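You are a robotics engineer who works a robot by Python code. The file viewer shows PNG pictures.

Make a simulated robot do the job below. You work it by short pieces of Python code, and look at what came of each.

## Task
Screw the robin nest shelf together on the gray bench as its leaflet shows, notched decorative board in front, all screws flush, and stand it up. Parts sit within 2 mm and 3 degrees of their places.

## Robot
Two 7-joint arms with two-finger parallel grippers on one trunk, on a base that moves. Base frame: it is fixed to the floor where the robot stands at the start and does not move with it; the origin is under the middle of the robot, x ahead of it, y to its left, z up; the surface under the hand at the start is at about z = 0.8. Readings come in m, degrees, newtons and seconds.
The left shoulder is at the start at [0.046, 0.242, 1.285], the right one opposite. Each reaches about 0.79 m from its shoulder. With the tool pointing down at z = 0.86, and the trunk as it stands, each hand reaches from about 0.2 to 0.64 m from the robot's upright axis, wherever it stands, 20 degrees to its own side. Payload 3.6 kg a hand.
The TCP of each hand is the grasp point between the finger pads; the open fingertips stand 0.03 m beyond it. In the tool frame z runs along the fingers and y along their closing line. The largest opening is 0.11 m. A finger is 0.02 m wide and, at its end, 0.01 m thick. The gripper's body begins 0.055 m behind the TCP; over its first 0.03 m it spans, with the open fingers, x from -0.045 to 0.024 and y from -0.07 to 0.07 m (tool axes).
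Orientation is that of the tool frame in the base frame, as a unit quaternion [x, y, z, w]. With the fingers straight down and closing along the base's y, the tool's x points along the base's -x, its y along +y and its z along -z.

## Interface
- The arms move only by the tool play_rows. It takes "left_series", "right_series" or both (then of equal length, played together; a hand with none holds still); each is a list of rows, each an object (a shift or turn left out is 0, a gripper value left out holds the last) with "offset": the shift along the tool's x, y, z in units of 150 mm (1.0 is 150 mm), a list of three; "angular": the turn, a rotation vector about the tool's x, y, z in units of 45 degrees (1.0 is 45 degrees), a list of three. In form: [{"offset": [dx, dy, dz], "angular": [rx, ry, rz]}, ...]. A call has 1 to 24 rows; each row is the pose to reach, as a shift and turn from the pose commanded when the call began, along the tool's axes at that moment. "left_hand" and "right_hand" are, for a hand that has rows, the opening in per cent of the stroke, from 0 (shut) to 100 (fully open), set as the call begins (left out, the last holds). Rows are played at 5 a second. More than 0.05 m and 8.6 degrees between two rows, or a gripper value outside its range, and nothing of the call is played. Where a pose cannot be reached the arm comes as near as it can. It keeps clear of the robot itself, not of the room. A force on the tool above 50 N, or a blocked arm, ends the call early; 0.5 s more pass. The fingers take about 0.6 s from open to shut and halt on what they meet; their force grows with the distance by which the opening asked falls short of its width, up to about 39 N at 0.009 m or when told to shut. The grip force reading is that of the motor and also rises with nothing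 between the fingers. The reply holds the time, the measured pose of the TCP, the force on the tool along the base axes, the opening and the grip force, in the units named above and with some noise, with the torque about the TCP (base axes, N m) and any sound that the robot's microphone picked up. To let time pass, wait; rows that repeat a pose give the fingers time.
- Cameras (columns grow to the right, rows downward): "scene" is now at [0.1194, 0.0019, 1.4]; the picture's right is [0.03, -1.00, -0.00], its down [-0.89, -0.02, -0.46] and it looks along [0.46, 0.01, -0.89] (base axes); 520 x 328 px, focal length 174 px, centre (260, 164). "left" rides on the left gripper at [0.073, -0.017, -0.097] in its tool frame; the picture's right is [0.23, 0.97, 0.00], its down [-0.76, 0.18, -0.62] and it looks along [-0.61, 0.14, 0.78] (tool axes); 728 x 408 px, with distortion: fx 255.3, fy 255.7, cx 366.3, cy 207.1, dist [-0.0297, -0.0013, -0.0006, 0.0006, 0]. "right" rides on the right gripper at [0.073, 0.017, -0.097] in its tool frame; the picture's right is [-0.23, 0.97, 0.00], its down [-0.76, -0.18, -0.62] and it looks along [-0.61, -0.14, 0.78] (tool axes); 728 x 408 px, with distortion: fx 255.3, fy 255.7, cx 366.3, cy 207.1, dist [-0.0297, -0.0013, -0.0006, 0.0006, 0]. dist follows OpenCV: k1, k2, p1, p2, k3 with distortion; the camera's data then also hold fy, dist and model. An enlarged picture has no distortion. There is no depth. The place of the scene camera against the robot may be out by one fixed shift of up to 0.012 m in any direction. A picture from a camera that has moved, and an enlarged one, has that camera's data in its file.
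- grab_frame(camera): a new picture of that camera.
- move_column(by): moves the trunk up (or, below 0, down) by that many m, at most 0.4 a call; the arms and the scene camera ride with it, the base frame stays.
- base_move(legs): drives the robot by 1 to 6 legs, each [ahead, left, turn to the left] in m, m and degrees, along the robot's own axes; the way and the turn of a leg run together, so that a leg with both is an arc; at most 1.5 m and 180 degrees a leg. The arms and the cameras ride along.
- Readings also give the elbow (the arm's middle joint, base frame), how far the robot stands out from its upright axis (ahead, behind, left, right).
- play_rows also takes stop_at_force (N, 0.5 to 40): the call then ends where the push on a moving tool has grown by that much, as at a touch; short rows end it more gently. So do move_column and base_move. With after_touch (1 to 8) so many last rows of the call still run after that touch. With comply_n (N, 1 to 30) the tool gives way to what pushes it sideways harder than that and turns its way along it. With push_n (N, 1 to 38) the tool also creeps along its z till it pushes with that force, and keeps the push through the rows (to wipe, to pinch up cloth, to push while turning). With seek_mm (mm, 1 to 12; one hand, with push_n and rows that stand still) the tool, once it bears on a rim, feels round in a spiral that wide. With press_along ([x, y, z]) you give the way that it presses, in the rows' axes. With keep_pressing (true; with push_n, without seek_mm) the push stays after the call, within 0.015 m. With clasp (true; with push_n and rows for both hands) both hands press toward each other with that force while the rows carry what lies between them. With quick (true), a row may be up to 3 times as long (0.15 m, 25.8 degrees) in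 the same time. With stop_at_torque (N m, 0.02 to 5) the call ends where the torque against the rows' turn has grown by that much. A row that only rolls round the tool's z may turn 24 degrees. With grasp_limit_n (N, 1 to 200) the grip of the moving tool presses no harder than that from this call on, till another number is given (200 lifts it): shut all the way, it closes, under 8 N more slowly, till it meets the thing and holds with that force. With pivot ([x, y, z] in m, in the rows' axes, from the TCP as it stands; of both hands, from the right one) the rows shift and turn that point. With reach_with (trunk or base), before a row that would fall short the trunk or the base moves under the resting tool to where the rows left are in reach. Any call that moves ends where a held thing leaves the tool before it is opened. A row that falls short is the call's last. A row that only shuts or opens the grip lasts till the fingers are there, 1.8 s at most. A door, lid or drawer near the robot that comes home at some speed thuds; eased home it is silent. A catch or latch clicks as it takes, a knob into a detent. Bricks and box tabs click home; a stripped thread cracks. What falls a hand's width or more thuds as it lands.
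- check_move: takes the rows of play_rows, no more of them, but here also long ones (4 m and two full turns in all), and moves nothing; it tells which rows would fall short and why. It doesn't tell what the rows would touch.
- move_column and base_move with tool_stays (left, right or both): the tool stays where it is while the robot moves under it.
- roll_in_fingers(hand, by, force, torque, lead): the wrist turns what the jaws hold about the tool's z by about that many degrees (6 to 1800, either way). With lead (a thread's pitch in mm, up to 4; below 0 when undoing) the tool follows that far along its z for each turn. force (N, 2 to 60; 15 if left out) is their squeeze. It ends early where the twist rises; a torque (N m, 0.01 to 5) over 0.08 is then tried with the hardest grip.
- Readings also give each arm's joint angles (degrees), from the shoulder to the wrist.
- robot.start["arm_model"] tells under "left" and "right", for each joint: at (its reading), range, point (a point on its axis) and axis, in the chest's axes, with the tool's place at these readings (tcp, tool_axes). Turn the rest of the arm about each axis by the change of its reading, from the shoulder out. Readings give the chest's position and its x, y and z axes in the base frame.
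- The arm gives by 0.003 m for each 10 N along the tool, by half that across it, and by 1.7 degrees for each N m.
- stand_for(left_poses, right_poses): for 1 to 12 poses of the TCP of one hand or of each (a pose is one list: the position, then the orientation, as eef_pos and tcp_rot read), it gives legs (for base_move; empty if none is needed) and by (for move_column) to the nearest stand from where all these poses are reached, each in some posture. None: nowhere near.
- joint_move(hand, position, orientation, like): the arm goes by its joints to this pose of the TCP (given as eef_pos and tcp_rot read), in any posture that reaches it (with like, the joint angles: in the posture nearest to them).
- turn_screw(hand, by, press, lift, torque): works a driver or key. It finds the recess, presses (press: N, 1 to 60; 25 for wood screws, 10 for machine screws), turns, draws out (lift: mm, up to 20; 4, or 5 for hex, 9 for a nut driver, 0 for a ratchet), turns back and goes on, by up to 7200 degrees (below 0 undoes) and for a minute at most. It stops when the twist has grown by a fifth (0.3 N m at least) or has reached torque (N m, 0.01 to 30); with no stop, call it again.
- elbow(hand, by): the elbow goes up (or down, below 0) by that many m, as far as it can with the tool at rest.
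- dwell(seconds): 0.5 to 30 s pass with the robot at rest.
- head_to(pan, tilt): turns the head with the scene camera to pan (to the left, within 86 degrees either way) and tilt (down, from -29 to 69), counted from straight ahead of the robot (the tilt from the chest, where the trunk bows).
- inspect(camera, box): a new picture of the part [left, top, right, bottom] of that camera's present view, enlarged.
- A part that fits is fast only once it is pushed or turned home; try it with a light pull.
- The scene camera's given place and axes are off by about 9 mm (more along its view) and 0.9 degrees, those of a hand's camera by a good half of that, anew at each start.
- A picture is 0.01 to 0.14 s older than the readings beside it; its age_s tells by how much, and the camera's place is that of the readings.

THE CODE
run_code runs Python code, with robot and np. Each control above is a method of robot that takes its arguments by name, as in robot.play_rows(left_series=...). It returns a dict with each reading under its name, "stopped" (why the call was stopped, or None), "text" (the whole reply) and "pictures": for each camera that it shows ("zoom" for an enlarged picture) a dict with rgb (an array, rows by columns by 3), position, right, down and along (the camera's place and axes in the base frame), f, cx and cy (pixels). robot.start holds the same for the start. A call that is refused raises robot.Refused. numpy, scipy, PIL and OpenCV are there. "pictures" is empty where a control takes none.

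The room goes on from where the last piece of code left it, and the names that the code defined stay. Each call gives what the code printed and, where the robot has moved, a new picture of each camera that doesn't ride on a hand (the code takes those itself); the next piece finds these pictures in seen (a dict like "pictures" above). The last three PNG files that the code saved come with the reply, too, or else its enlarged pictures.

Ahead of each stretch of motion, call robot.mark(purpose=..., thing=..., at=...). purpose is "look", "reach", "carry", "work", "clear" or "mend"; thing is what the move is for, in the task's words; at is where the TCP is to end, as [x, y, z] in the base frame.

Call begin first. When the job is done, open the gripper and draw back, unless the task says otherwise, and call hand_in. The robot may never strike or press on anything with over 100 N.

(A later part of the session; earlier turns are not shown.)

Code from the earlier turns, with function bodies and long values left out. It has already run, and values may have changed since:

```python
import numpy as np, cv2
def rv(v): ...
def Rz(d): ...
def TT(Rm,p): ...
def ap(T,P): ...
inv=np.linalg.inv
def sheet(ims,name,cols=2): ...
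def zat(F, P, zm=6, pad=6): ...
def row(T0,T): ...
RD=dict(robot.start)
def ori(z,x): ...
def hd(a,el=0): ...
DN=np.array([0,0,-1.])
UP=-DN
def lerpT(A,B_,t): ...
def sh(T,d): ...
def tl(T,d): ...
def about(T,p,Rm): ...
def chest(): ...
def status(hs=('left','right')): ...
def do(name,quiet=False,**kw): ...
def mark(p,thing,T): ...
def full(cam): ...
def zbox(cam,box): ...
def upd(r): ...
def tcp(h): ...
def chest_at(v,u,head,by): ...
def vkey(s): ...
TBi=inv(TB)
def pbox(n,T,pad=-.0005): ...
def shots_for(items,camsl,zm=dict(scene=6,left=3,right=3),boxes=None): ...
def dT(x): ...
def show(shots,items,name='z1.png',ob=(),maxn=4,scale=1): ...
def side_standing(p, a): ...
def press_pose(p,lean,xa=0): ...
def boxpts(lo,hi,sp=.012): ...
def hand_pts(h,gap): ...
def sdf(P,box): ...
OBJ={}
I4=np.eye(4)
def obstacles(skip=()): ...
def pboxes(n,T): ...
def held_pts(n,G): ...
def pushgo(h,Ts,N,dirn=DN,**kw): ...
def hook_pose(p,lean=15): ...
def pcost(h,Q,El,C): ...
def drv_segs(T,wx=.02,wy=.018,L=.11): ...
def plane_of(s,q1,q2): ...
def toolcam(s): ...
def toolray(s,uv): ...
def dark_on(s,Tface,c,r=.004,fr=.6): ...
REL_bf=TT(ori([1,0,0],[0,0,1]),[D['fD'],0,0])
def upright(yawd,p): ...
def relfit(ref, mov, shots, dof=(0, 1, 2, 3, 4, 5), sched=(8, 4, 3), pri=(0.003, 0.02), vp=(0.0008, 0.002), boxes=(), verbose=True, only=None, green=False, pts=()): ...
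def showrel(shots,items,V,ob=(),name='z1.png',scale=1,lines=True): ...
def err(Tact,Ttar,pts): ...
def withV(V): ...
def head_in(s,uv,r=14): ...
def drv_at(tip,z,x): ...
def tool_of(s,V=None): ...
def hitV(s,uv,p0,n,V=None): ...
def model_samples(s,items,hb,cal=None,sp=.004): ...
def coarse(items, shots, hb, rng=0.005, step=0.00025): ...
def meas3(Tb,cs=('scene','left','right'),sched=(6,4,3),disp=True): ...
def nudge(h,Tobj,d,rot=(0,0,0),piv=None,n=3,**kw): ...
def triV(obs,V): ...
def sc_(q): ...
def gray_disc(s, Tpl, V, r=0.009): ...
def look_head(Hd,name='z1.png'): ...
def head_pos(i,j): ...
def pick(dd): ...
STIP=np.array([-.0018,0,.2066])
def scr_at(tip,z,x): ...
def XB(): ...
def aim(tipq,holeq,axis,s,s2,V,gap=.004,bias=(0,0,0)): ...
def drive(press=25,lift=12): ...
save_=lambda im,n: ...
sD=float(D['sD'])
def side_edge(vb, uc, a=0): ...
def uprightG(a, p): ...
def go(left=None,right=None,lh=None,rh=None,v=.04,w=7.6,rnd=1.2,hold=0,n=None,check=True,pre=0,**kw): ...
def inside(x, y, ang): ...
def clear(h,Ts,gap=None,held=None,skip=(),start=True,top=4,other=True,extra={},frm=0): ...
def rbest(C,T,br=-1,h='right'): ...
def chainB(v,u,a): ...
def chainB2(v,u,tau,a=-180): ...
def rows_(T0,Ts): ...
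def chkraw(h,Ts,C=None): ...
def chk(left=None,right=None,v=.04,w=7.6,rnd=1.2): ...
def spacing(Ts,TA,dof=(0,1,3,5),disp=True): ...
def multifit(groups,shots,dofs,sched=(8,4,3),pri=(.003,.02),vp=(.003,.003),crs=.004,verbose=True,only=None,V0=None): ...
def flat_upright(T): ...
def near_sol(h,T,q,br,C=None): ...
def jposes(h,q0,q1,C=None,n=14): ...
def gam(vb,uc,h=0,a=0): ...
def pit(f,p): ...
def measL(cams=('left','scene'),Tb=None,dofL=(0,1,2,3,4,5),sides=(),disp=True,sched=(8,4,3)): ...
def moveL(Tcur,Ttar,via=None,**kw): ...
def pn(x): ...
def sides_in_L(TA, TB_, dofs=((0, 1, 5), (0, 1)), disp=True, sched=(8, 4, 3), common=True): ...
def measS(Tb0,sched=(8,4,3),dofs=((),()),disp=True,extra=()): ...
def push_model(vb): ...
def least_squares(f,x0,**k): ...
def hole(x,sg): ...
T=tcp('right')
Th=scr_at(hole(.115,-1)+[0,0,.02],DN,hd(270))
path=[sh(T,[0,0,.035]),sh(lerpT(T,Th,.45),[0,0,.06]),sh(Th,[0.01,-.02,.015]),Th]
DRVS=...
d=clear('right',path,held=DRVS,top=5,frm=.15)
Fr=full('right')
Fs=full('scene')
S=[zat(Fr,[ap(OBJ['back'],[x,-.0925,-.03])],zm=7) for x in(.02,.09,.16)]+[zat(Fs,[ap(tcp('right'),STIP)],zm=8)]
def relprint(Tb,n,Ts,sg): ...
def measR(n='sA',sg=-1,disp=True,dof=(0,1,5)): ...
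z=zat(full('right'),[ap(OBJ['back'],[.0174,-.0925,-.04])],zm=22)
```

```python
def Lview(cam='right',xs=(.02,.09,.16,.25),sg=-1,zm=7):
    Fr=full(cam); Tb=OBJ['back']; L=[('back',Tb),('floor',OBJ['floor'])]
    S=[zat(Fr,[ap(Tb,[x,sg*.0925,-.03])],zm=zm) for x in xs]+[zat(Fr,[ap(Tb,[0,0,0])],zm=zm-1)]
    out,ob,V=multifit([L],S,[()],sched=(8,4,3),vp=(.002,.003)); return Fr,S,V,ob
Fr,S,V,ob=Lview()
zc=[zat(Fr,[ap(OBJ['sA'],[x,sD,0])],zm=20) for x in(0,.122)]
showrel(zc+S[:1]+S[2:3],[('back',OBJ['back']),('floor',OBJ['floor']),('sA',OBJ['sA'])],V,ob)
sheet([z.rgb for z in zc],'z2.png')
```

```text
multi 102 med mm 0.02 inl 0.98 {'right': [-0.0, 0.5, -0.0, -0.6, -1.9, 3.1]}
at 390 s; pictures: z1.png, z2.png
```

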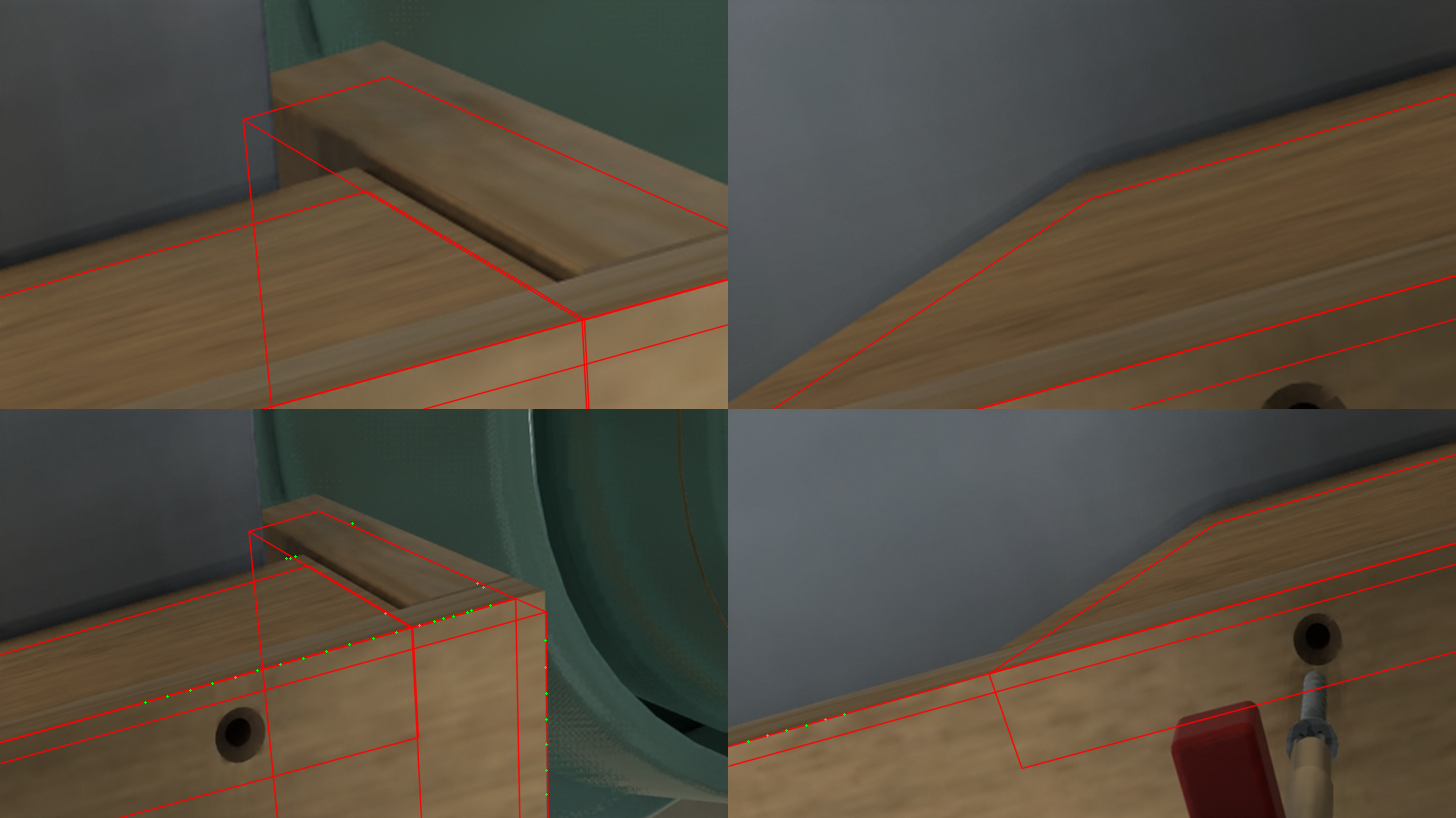

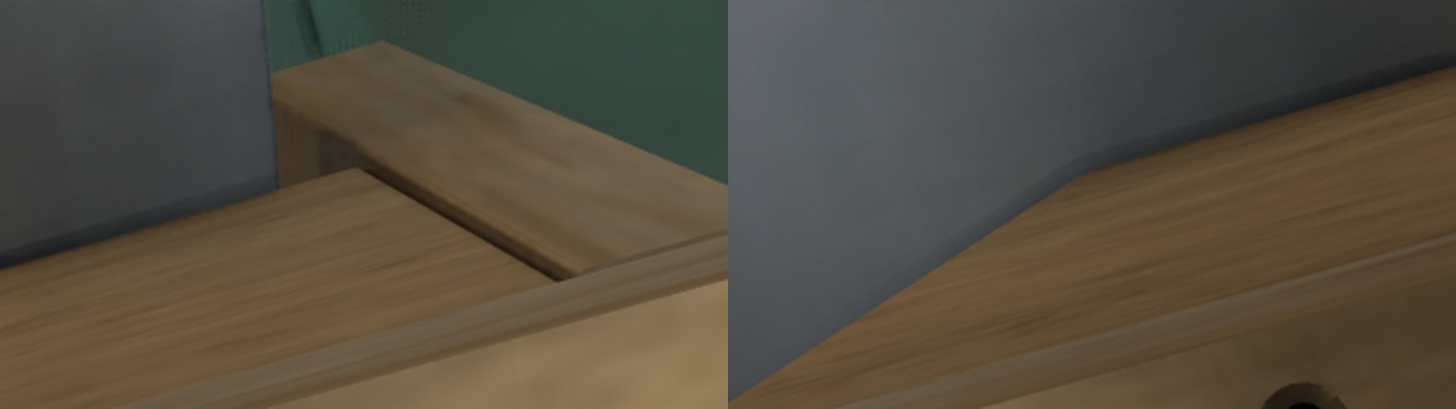

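```python
L=[('back',OBJ['back']),('floor',OBJ['floor'])]; k=vkey(S[0])
out,ob,V=multifit([L],S,[()],sched=(4,3),vp=(.003,.004),crs=0,V0={k:np.array([1.2,2,1.5,-3.6,-3.3,2.8])*1e-3})
Tb=OBJ['back']
for z,uv,x in((zc[0],(357,168),0),(zc[1],(358,171),.1221)):
    print(((ap(inv(Tb),hitV(z,uv,[0,0,0],UP,V))-[x+.0174,-.09256,-sD])*1e3).round(1))
print('rear-edge corner',((ap(inv(Tb),hitV(zc[0],(560,281),ap(Tb,[0,0,-.005]),UP,V))-[.0174,-.09256,-.005])*1e3).round(1))
showrel(zc+S[:1]+S[2:3],L+[('sA',OBJ['sA'])],V,ob)
```

```text
multi 268 med mm 0.04 inl 1.00 {'right': [1.1, 1.7, 1.4, -4.5, -2.9, 3.0]}
[ 0.8  1.2 -0. ]
[-0.3  0.8 -0. ]
rear-edge corner [ 0.5  0.8 -0. ]
at 390 s; pictures: z1.png
```

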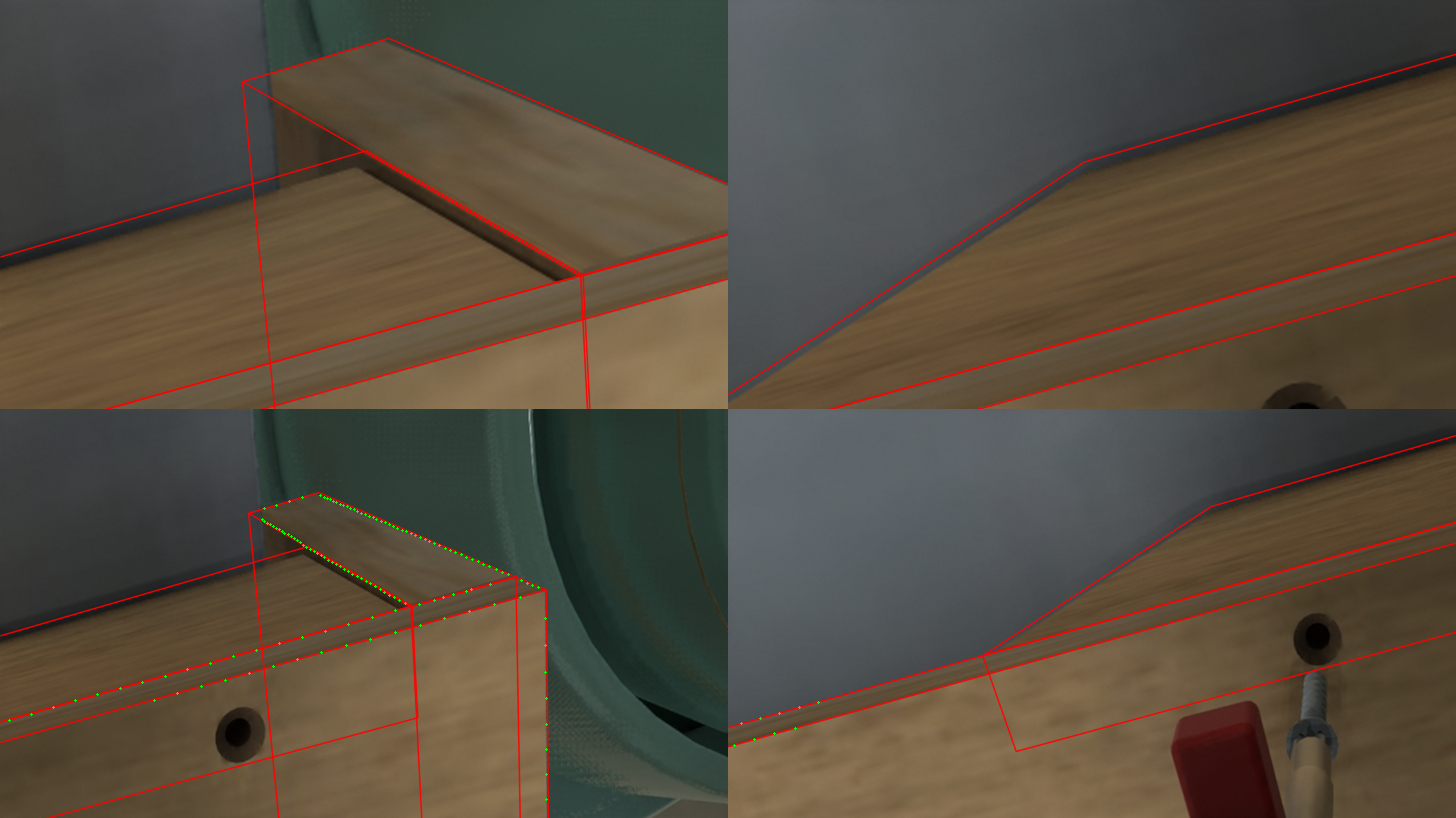

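```python
T=tcp('left'); Ru=rv(np.radians([-.6,.95,0]))
Tu=about(sh(T,[-.0004,0,.003]),T[:3,3],Ru); d=np.array([0,.0012,0])
seq=[lerpT(T,Tu,.5),Tu,sh(Tu,d+[-.001,0,0]),sh(Tu,d+[-.001,0,0]),sh(Tu,d+[.0014,0,0]),sh(Tu,d+[.0014,0,-.001]),sh(Tu,d+[.0015,0,-.002])]
Te=sh(T,d+[.0013,0,0]); seq+=[lerpT(seq[-1],Te,.5),Te,Te,Te]
mark('mend','back and floor',Te); r=do('play_rows',left_series=[row(T,X) for X in seq]); status(['left']); print(TBi[:3,:3]@RD['left_mean force'])
for n in('sA','sB','back','floor'): OBJ[n]=sh(OBJ[n],[.001,0,0])
TbS,o2=measS(OBJ['back'],dofs=((),(0,1)),disp=False)
OBJ['back']=sh(OBJ['back'],[0,.0011,0]); OBJ['floor']=OBJ['back']@inv(REL_bf); L=[('back',OBJ['back']),('floor',OBJ['floor'])]
Fr=full('right'); Tb=OBJ['back']; S=[zat(Fr,[ap(Tb,[x,-.0925,-.03])],zm=7) for x in(.02,.09,.16,.25)]+[zat(Fr,[ap(Tb,[0,0,0])],zm=6)]
out,ob,V=multifit([L],S,[()],sched=(8,4,3),vp=(.003,.004),crs=0,V0={vkey(S[0]):V[k]})
zc=[zat(Fr,[ap(OBJ['sA'],[x,sD,0])],zm=20) for x in(0,.122)]
showrel(S[:1]+S[2:3],L,V,ob,name='z2.png'); sheet([z.rgb for z in zc],'z1.png')
for z,x in zip(zc,(0,.1221)): print(z.proj(ap(Tb,[x+.0174,-.09256,-sD]),withV(V)))
```

```text
l p [0.1649 0.5974 0.106 ] z [-0.498 -0.867  0.   ] x [ 0.867 -0.498 -0.   ] F [-0.3 -0.6 -3.1] M [-0.09 -0.09 -0.04] gap 0.0174 39.1 q [ 58  31 -75  54 -67 119 -65]
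[ 0.2881 -0.1801 -3.26  ]
multi 185 med mm 0.05 inl 0.91 {'left': [-0.4, 1.3, 1.0, 1.9, -1.5, 1.7]}
sA off mm [[1.0, -0.3, 0.6], [0.8, -0.2, 0.6], [1.0, -0.3, 0.5], [1.0, -0.5, 0.4]]
sB off mm [[1.9, -0.7, 0.7], [1.7, -0.6, 0.7], [1.9, -0.7, 0.6], [1.9, -0.9, 0.5]]
multi 252 med mm 0.02 inl 0.99 {'right': [0.7, 0.6, 2.3, -5.9, -0.1, 0.8]}
[363.0732 167.4164]
[356.9269 172.8746]
at 392 s; pictures: scene, z2.png, z1.png
```

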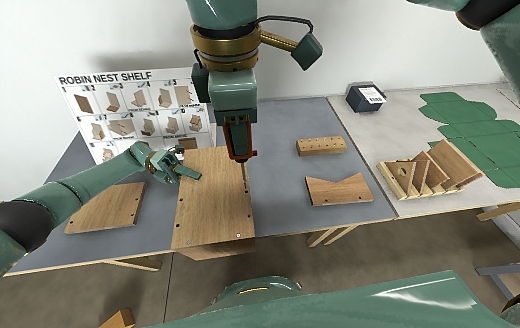

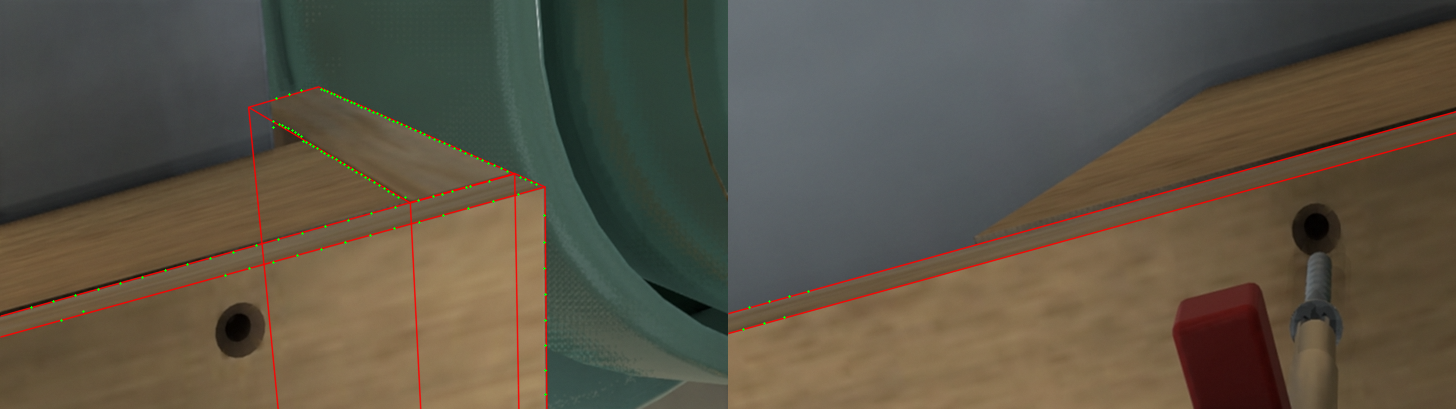

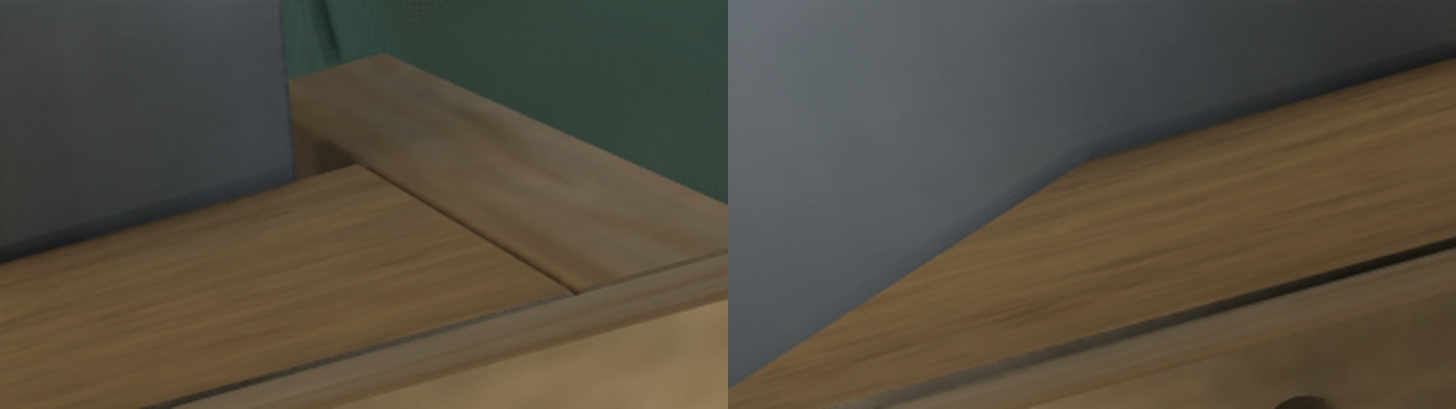

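```python
def viewA(V0,dL=None):
    Fr=full('right'); Tb=OBJ['back']; L=[('back',Tb),('floor',OBJ['floor'])]
    S=[zat(Fr,[ap(Tb,[x,-.0925,-.03])],zm=7) for x in(.02,.09,.16,.25)]+[zat(Fr,[ap(Tb,[0,0,0])],zm=6)]
    out,ob,V=multifit([L],S,[()],sched=(8,4,3),vp=(.003,.004),crs=0,V0={vkey(S[0]):V0})
    zc=[zat(Fr,[ap(OBJ['sA'],[x,sD,0])],zm=20) for x in(0,.122)]
    showrel(S[:1]+S[2:3],L,V,ob,name='z2.png'); sheet([z.rgb for z in zc],'z1.png')
    for z,x in zip(zc,(0,.1221)): print(z.proj(ap(Tb,[x+.0174,-.09256,-sD]),withV(V)))
    return V[vkey(S[0])],zc,V
T=tcp('left'); pA=ap(OBJ['sA'],[0,0,.0087]); Mc=TT(np.eye(3),[0,-.0004,0])@about(I4,pA,Rz(-.3)); Tn=Mc@T
seq=[sh(T,[-.0005,0,.0015]),sh(Tn,[-.001,0,.0015]),sh(Tn,[-.001,0,.0015]),sh(Tn,[.0008,0,.0015]),sh(Tn,[.0008,0,.0005]),sh(Tn,[.0008,0,-.0007]),sh(Tn,[.0008,0,-.0007]),sh(Tn,[.0008,0,-.0007])]
r=do('play_rows',left_series=[row(T,X) for X in seq]); status(['left']); print(TBi[:3,:3]@RD['left_mean force'])
for n in('sA','sB'): OBJ[n]=sh(OBJ[n],[.0008,0,0])
for n in('back','floor'): OBJ[n]=sh(Mc@OBJ[n],[.0008,0,0])
TbS,o2=measS(OBJ['back'],dofs=((),(0,1)),disp=False)
Vr,zc,V=viewA(V[vkey(S[0])])
```

```text
l p [0.1655 0.5974 0.1057] z [-0.499 -0.867  0.001] x [ 0.867 -0.499 -0.001] F [-0.3 -0.5 -1.6] M [ 0.03 -0.05 -0.11] gap 0.0174 38.6 q [ 58  31 -75  53 -67 120 -66]
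[-0.8888  0.2914 -1.38  ]
multi 192 med mm 0.05 inl 0.96 {'left': [-0.3, 0.6, 1.1, 2.7, -1.8, 2.1]}
sA off mm [[0.7, -0.0, 0.7], [0.5, 0.0, 0.7], [0.7, 0.0, 0.6], [0.7, 0.2, 0.4]]
sB off mm [[1.0, -1.0, 0.9], [0.7, -1.0, 0.9], [1.0, -1.0, 0.8], [1.0, -0.8, 0.6]]
multi 250 med mm 0.04 inl 1.00 {'right': [0.2, 0.4, 2.0, -6.1, -2.3, 2.8]}
[369.1324 165.932 ]
[362.2859 168.5882]
at 394 s; pictures: scene, z2.png, z1.png
```

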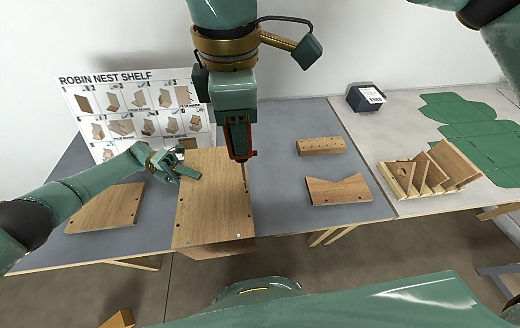

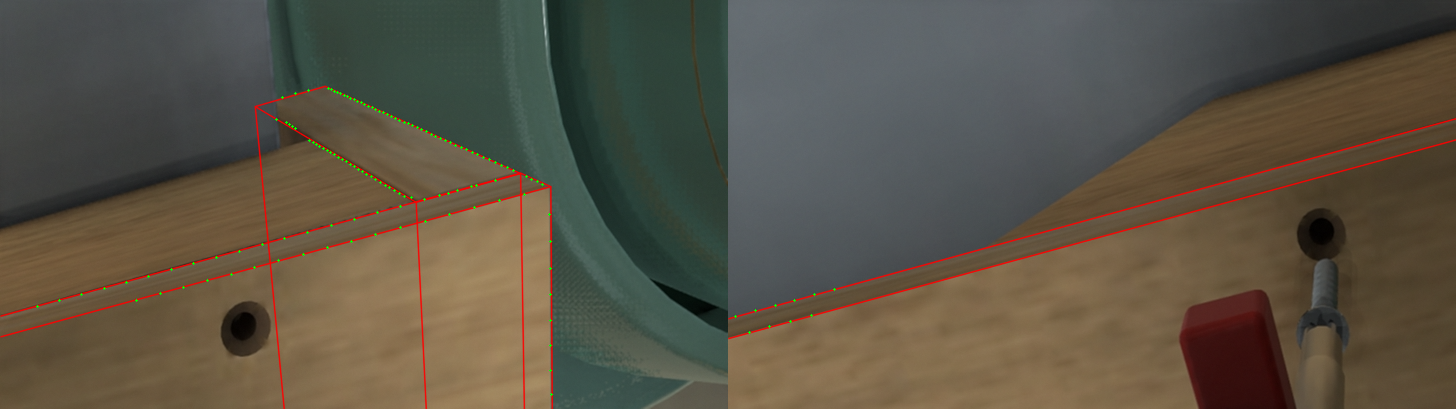

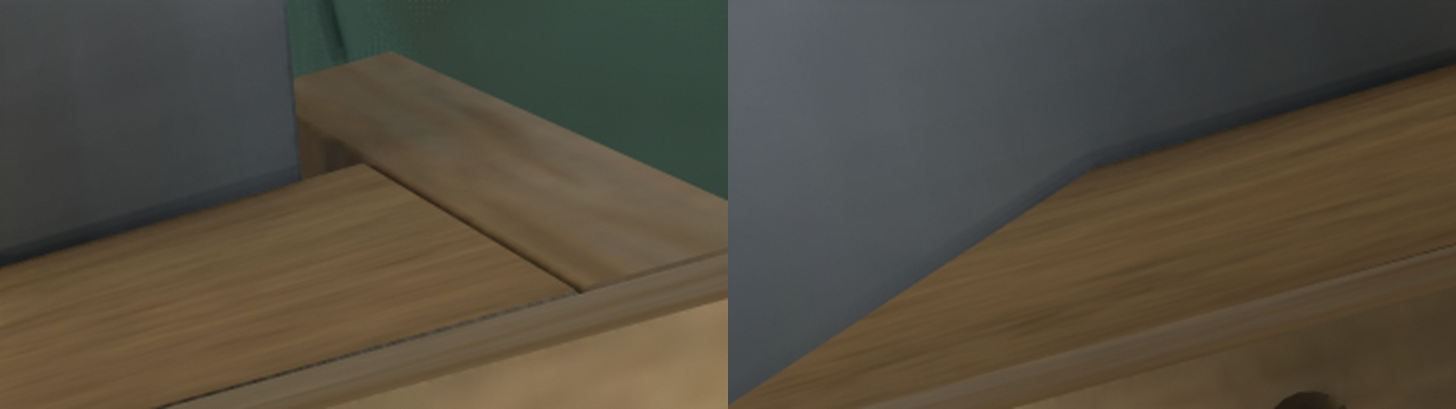

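```python
T=tcp('left'); w1=sh(tl(T,[0,0,-.082]),[0,0,.0])
print(chk(left=[w1]))
mark('clear','back and floor',w1); go(left=[w1],lh=40,pre=4,v=.025,check=False); status(['left'])
Vr,zc,V=viewA(Vr); Fl=full('left'); save_(Fl.rgb,'z3.png')
Tb=OBJ['back']; zb=[zat(Fl,[ap(Tb,p)],zm=9) for p in([.0174,.0925,-.05],[.16,.0925,-.01],[.14,.0925,-.08])]; sheet([z.rgb for z in zb],'z2.png')
```

```text
left hand would fall short: row 4 (row 4: joint 6 at its end (1 is at the shoulder); short by 0.011 m and 0.0 degrees; the last pose is in reach with the trunk moved by -0.1 m; with reach_with the robot looks for a place from which the rows are in reach)
[play_rows] t=396.7   left hand out of reach, approached as far as the arm can: row 9 (row 9: joint 6 at its end (1 is at the shoulder); short by 0.009 m and 0.0 degrees)
l p [0.2018 0.6589 0.106 ] z [-0.501 -0.866 -0.009] x [ 0.866 -0.501  0.007] F [-0.1 -0.   0.4] M [ 0.01 -0.04  0.  ] gap 0.0442 0.1 q [  70   19 -113   17  -72  164 -115]
multi 252 med mm 0.03 inl 1.00 {'right': [0.5, 0.2, 1.7, -6.9, -2.3, 2.6]}
[367.829  165.5563]
[353.7513 167.8178]
at 397 s; pictures: scene, z1.png, z3.png, z2.png
```

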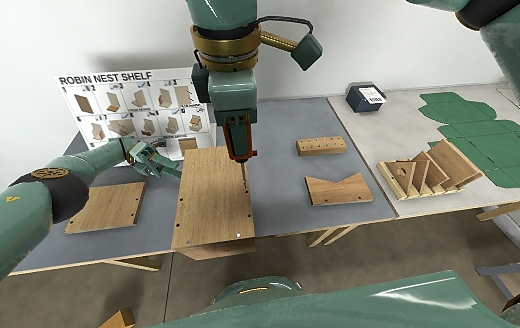

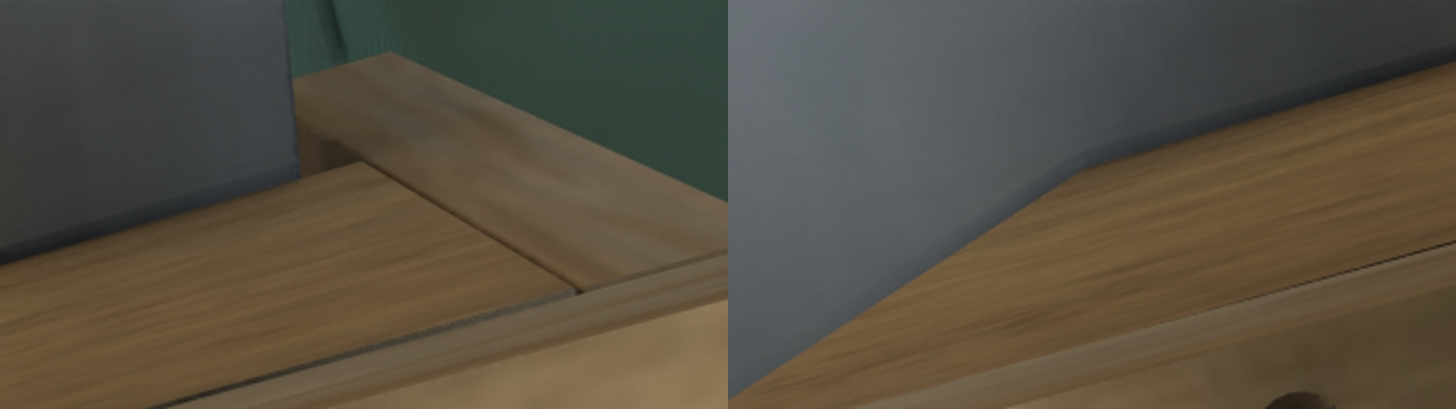

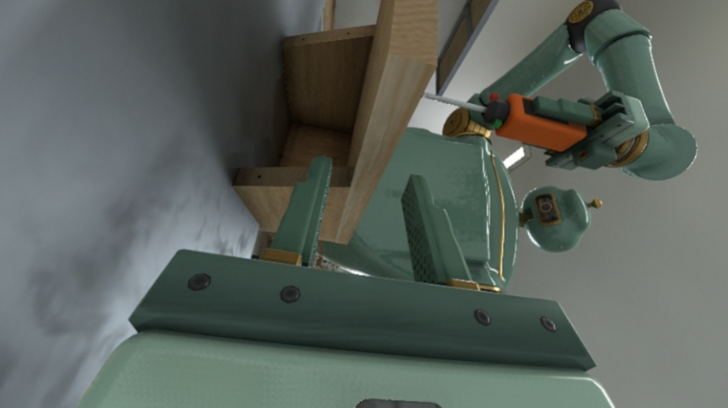

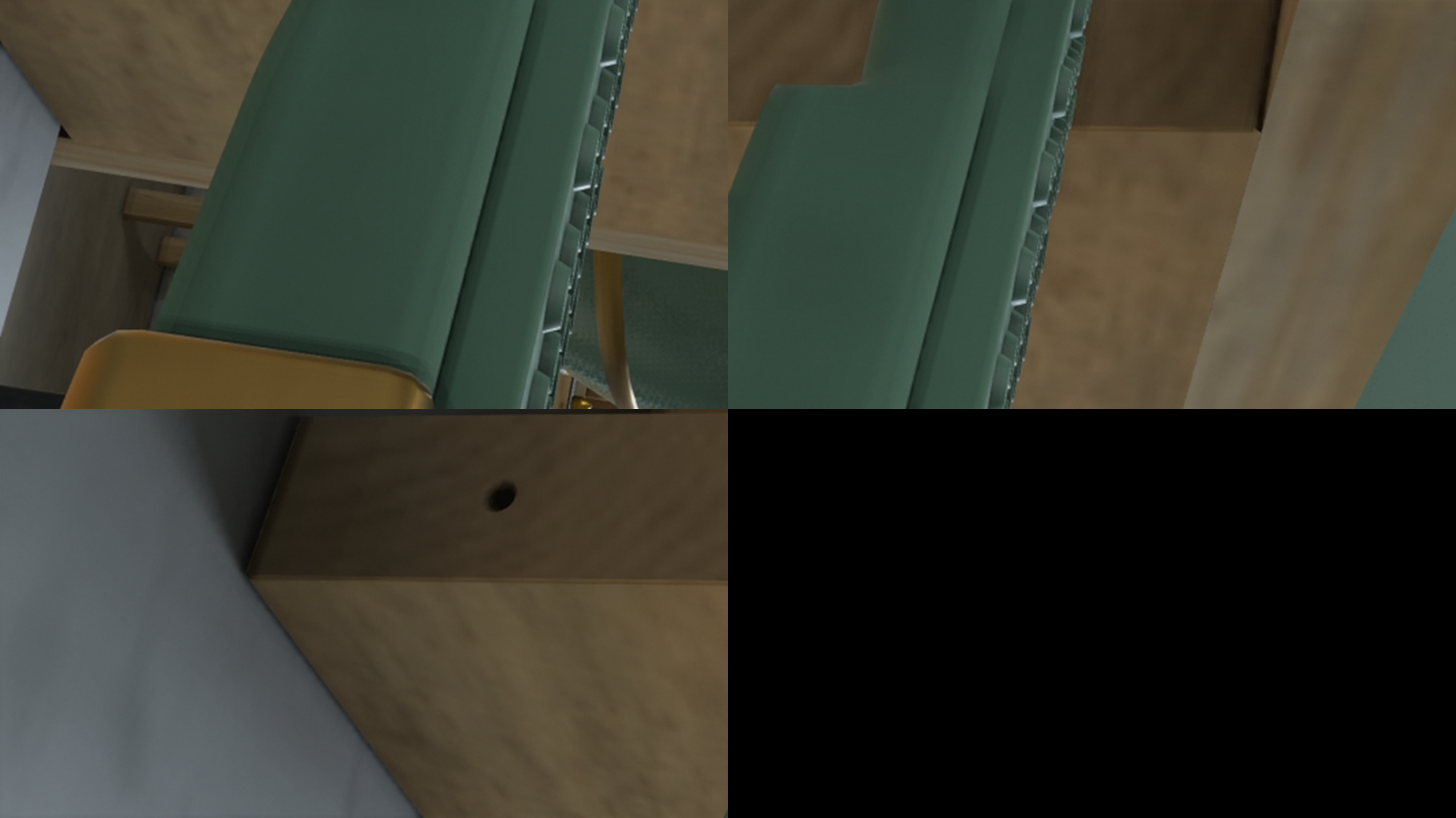

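```python
L=[('back',OBJ['back']),('floor',OBJ['floor'])]
OBJ['sA']=OBJ['back']@inv(gam(0,0))@side_edge(.0004,-.08385-.0003); OBJ['sB']=OBJ['back']@inv(gam(0,0))@side_edge(.0004,.08385)
S=[zbox('left',b) for b in([220,140,370,224],[225,185,375,269],[275,20,425,104],[270,90,420,174],[340,0,490,84],[330,70,480,154])]
out,ob,V=multifit([L+[('sA',OBJ['sA'])],[('sB',OBJ['sB'])]],S,[(),(0,1,5)],sched=(10,5,3),vp=(.003,.004),crs=.005)
relprint(OBJ['back'],'sB',out[1][0][1],1); showrel(S,sum(out,[]),V,ob)
```

```text
multi 546 med mm 0.06 inl 0.99 {'left': [-1.7, 0.4, -3.1, 0.1, -2.9, -0.1]}
sB off mm [[1.0, -1.1, 0.0], [1.0, -1.1, 0.0], [1.0, -0.9, 0.0], [1.0, -0.5, 0.0]]
at 397 s; pictures: z1.png
```

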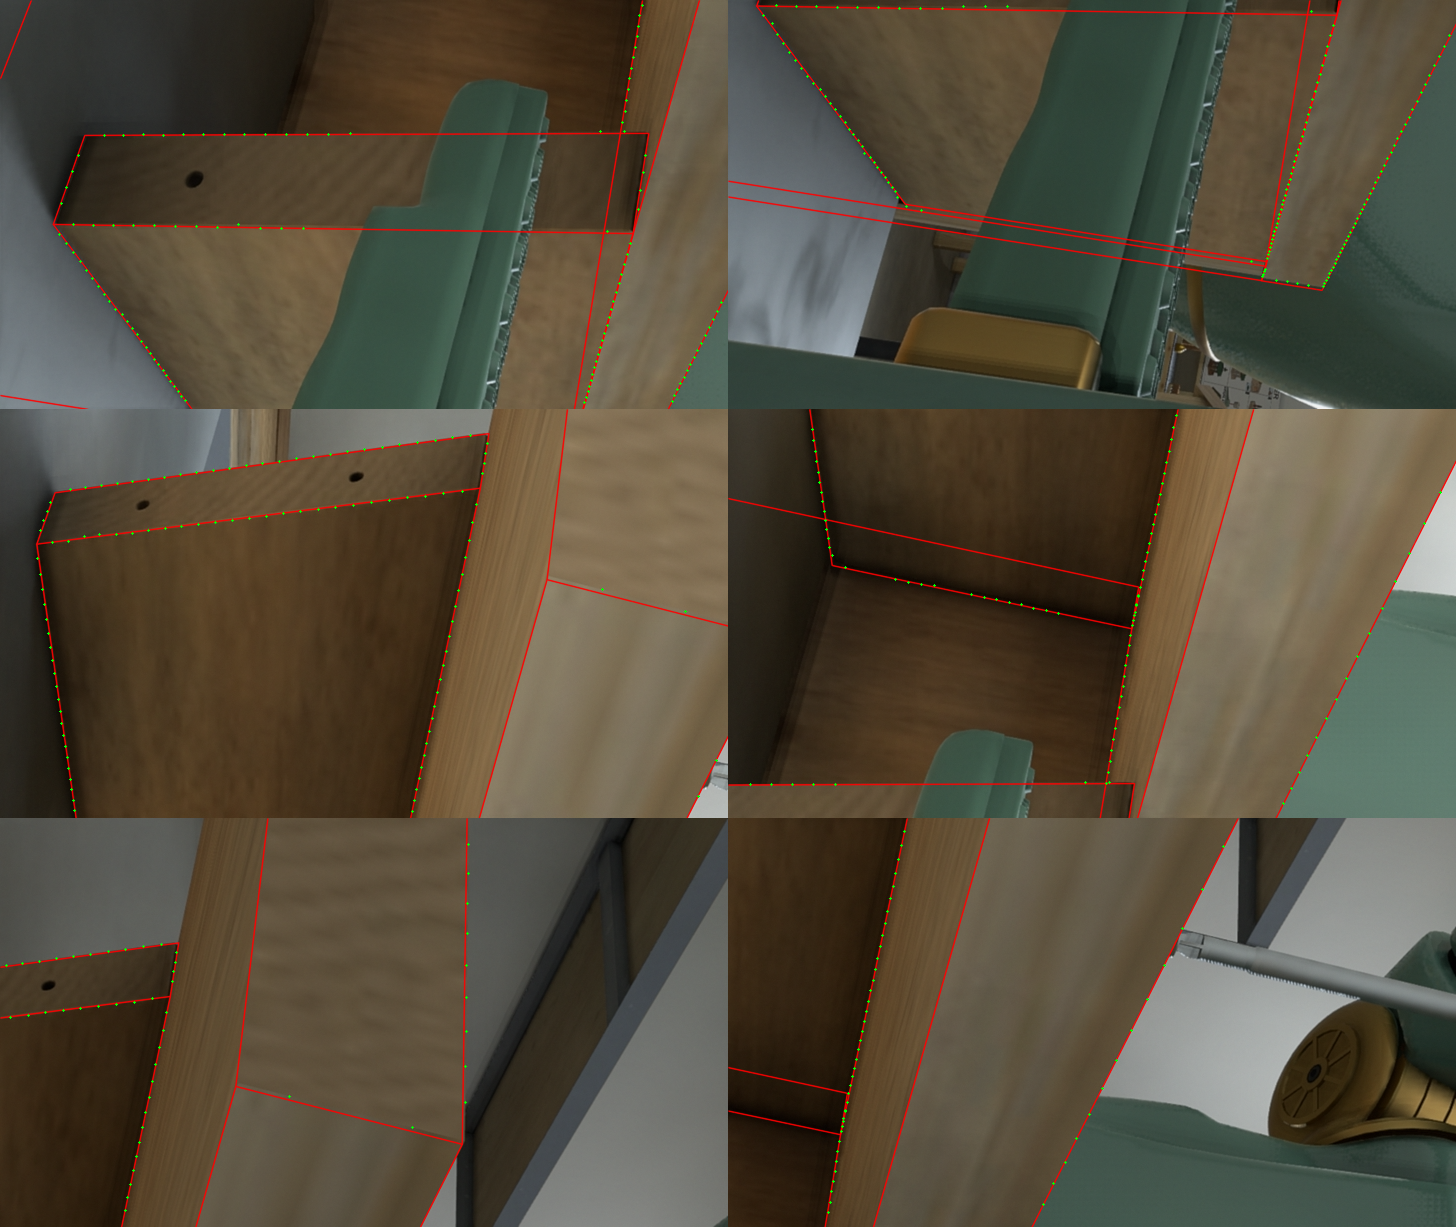

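```python
OBJ['sB']=out[1][0][1]
def press_at(x,y,el=20,up=0):
    Rm=ori(hd(-90,-el),hd(0)); p=ap(OBJ['back'],[x,y,.0174+up]); return TT(Rm,p-Rm@[0,-.01,.03] if (Rm@[0,-1,0])[2]<0 else p-Rm@[0,.01,.03])
Tp=press_at(.082,.005); print(Tp.round(3))
T=tcp('left'); w1=about(sh(T,[-.02,.012,.004]),T[:3,3],Rz(8)); w2=lerpT(T,Tp,.7); w2[:3,3]=[.13,.66,.155]
path=[w1,w2,sh(Tp,[0,.02,.025]),sh(Tp,[0,0,.004])]
clear('left',path,gap=.044,top=4); clear('left',path,gap=0,top=5); print(chk(left=path))
for nm,x in(('low',.05),('up',.115)):
    Th=scr_at(hole(x,-1)+[0,0,.02],DN,hd(270)); print('A',nm,chkraw('right',[Th,sh(Th,[0,0,-.058])])[:200],rbest(chest(),Th))
for b in((-.272,.60,0,-.08),(-.272,.62,0,-.08)):
  for nm,x in(('low',.05),('up',.115)):
    Th=scr_at(hole(x,1)+[0,0,.02],DN,hd(270)); Ck=chest_at(*b); print(b,'B',nm,chkraw('right',[Th,sh(Th,[0,0,-.058])],Ck)[:120],rbest(Ck,Th),'blk',rbest(Ck,drv_at(head_pos(1,4),DN,hd(270))))
```

```text
[[ 1.     0.     0.     0.06 ]
 [ 0.    -0.342 -0.94   0.564]
 [ 0.     0.94  -0.342  0.132]
 [ 0.     0.     0.     1.   ]]
clear l ['fing-back -8@0.96', 'cam-leaflet 3@0.00', 'body-back 5@1.00', 'body-sB 11@1.00']
clear l ['fing-back 2@0.00', 'cam-leaflet 3@0.00', 'body-back 5@1.00', 'body-sB 11@1.00', 'body-sB2 11@1.00']
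every row is in reach
A low every row is in reach [121, 15, -87, 120, 147, -105, 49] m17
A up every row is in reach [117, 16, -88, 109, 146, -110, 40] m18
(-0.272, 0.6, 0, -0.08) B low every row is in reach [121, 10, -87, 115, 147, -105, 48] m17 blk [102, 46, -100, 60, 129, -104, -44] m35
(-0.272, 0.6, 0, -0.08) B up every row is in reach [116, 11, -86, 104, 146, -113, 41] m18 blk [102, 46, -100, 60, 129, -104, -44] m35
(-0.272, 0.62, 0, -0.08) B low every row is in reach [121, 14, -86, 119, 148, -106, 48] m16 blk [102, 47, -100, 57, 129, -104, -48] m35
(-0.272, 0.62, 0, -0.08) B up every row is in reach [118, 15, -88, 107, 147, -111, 39] m17 blk [102, 47, -100, 57, 129, -104, -48] m35
at 397 s; pictures: scene
```

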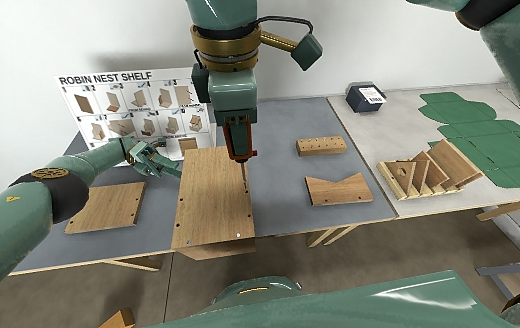

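```python
Tp=press_at(.082,.011)
mark('reach','back board',Tp); go(left=[w1,w2],v=.03); 
path=[sh(Tp,[0,.02,.022]),sh(Tp,[0,0,.005])]; go(left=path,lh=0,v=.03); status(['left'])
Fl=full('left'); Fs=full('scene'); z=zat(Fs,[ap(tcp('left'),[0,0,.0])],zm=5); save_(Fl.rgb,'z2.png'); 
z2=zbox('scene',[40,60,230,180]); sheet([z.rgb,z2.rgb],'z1.png')
```

```text
l p [0.0594 0.5708 0.1366] z [-0.002 -0.939 -0.343] x [ 1.    -0.003  0.001] F [-0.1  0.1  0.2] M [ 0.01 -0.01  0.01] gap 0.0 30.6 q [ 66  66 -98 122 -39  29 -18]
at 400 s; pictures: scene, z2.png, z1.png
```

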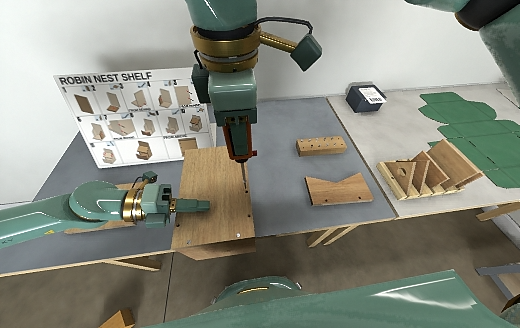

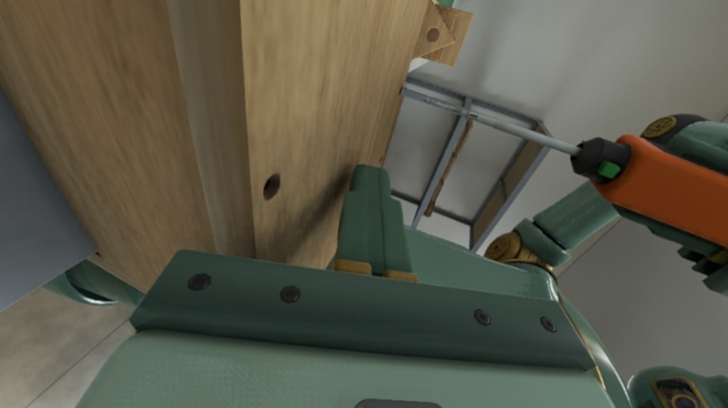

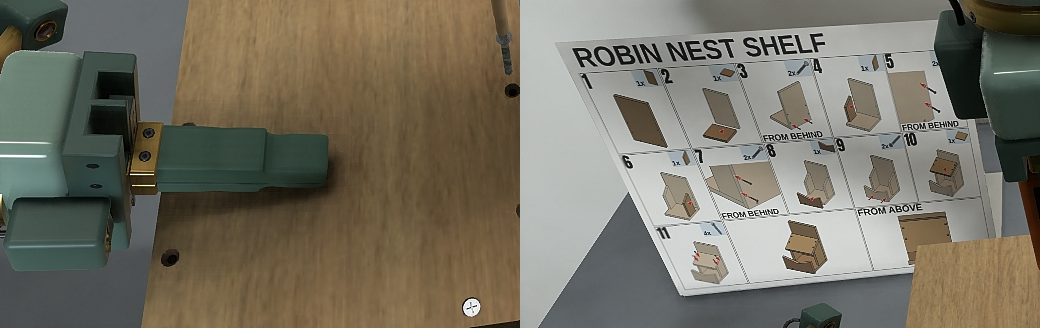

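```python
T=tcp('left'); mark('work','back board',Tp)
r=go(left=[sh(T,[0,0,-.008])],v=.003,check=False,stop_at_force=2.5); status(['left'])
T=tcp('left'); r=pushgo('left',[sh(T,[0,-.001,0])],30,n=3,hold=5,keep_pressing=True); status(['left']); print(TBi[:3,:3]@RD['left_mean force'], (tcp('left')[:3,3]-T[:3,3])*1e3)
Vr,zc,V=viewA(Vr)
```

```text
[play_rows] t=401.9 STOP: stopped in row 4 (left hand): the force on the tool changed by as much as was asked; the commanded pose now lies on the row's line, as far along as the tool got stopped in row 4 (left hand): the force on the tool changed by as much as was asked; the commanded pose now lies on the row's line, as far along as the tool got
l p [0.061  0.5691 0.1339] z [-0.    -0.94  -0.342] x [ 1.    -0.002  0.005] F [0.9 0.6 0.1] M [-0.04  0.   -0.01] gap 0.0 30.5 q [ 66  65 -97 121 -39  29 -18]
l p [0.0614 0.5703 0.1304] z [-0.001 -0.948 -0.319] x [ 1.    -0.004  0.009] F [ 2.6  4.9 30.7] M [-0.67 -0.    0.07] gap 0.0 29.5 q [ 63  65 -95 120 -37  31 -22]
[ 2.5531  4.7306 28.64  ] [ 0.376   1.2094 -3.509 ]
multi 259 med mm 0.03 inl 0.99 {'right': [0.3, 0.4, 2.1, -4.8, -1.6, 2.1]}
[370.2872 166.6855]
[361.8713 168.8665]
at 404 s; pictures: scene, z2.png, z1.png
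```

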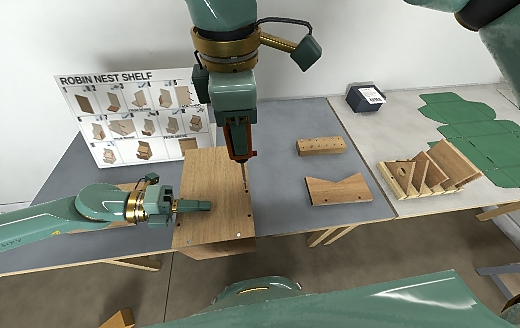

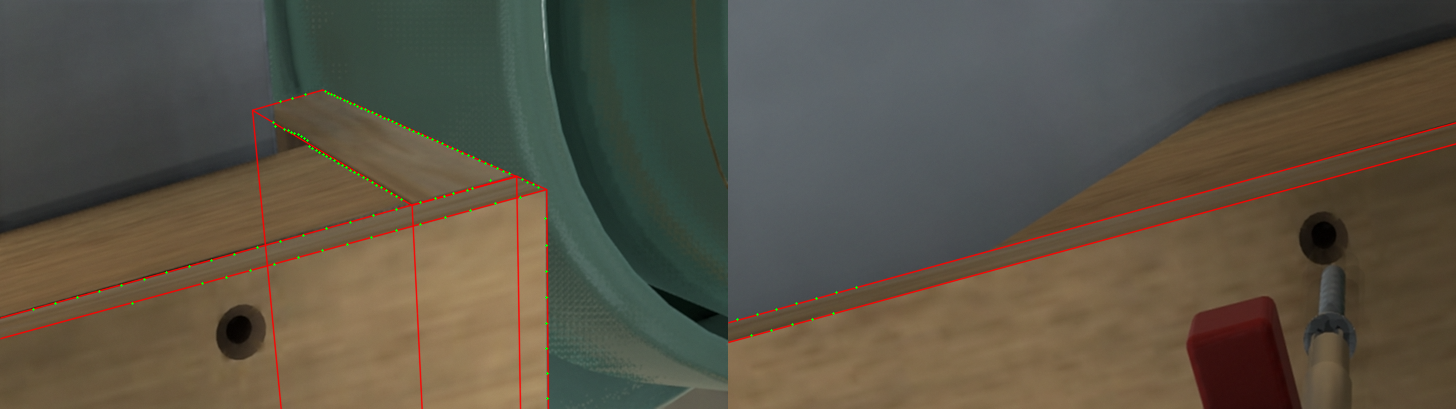

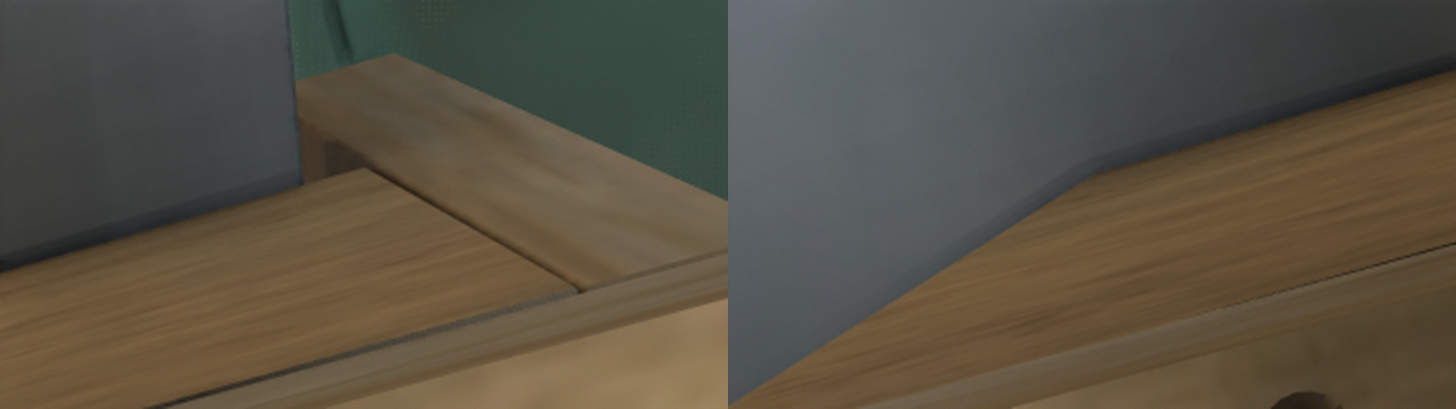

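```python
T=tcp('left'); r=pushgo('left',[sh(T,[.0006,.0013,0])],30,n=2,hold=4,keep_pressing=True); status(['left']); print(TBi[:3,:3]@RD['left_mean force'])
Vr,zc,V=viewA(Vr)
```

```text
l p [0.0602 0.5705 0.1308] z [-0.002 -0.949 -0.314] x [ 1.    -0.004  0.006] F [-0.7  1.  28.5] M [-0.65  0.02  0.02] gap 0.0 29.8 q [ 62  65 -95 120 -37  31 -23]
[ 0.8454  2.8747 29.88  ]
multi 265 med mm 0.03 inl 0.99 {'right': [0.2, -0.1, 2.0, -4.9, -1.7, 2.2]}
[369.6539 165.7506]
[362.4193 174.9548]
at 405 s; pictures: scene, z2.png, z1.png
```

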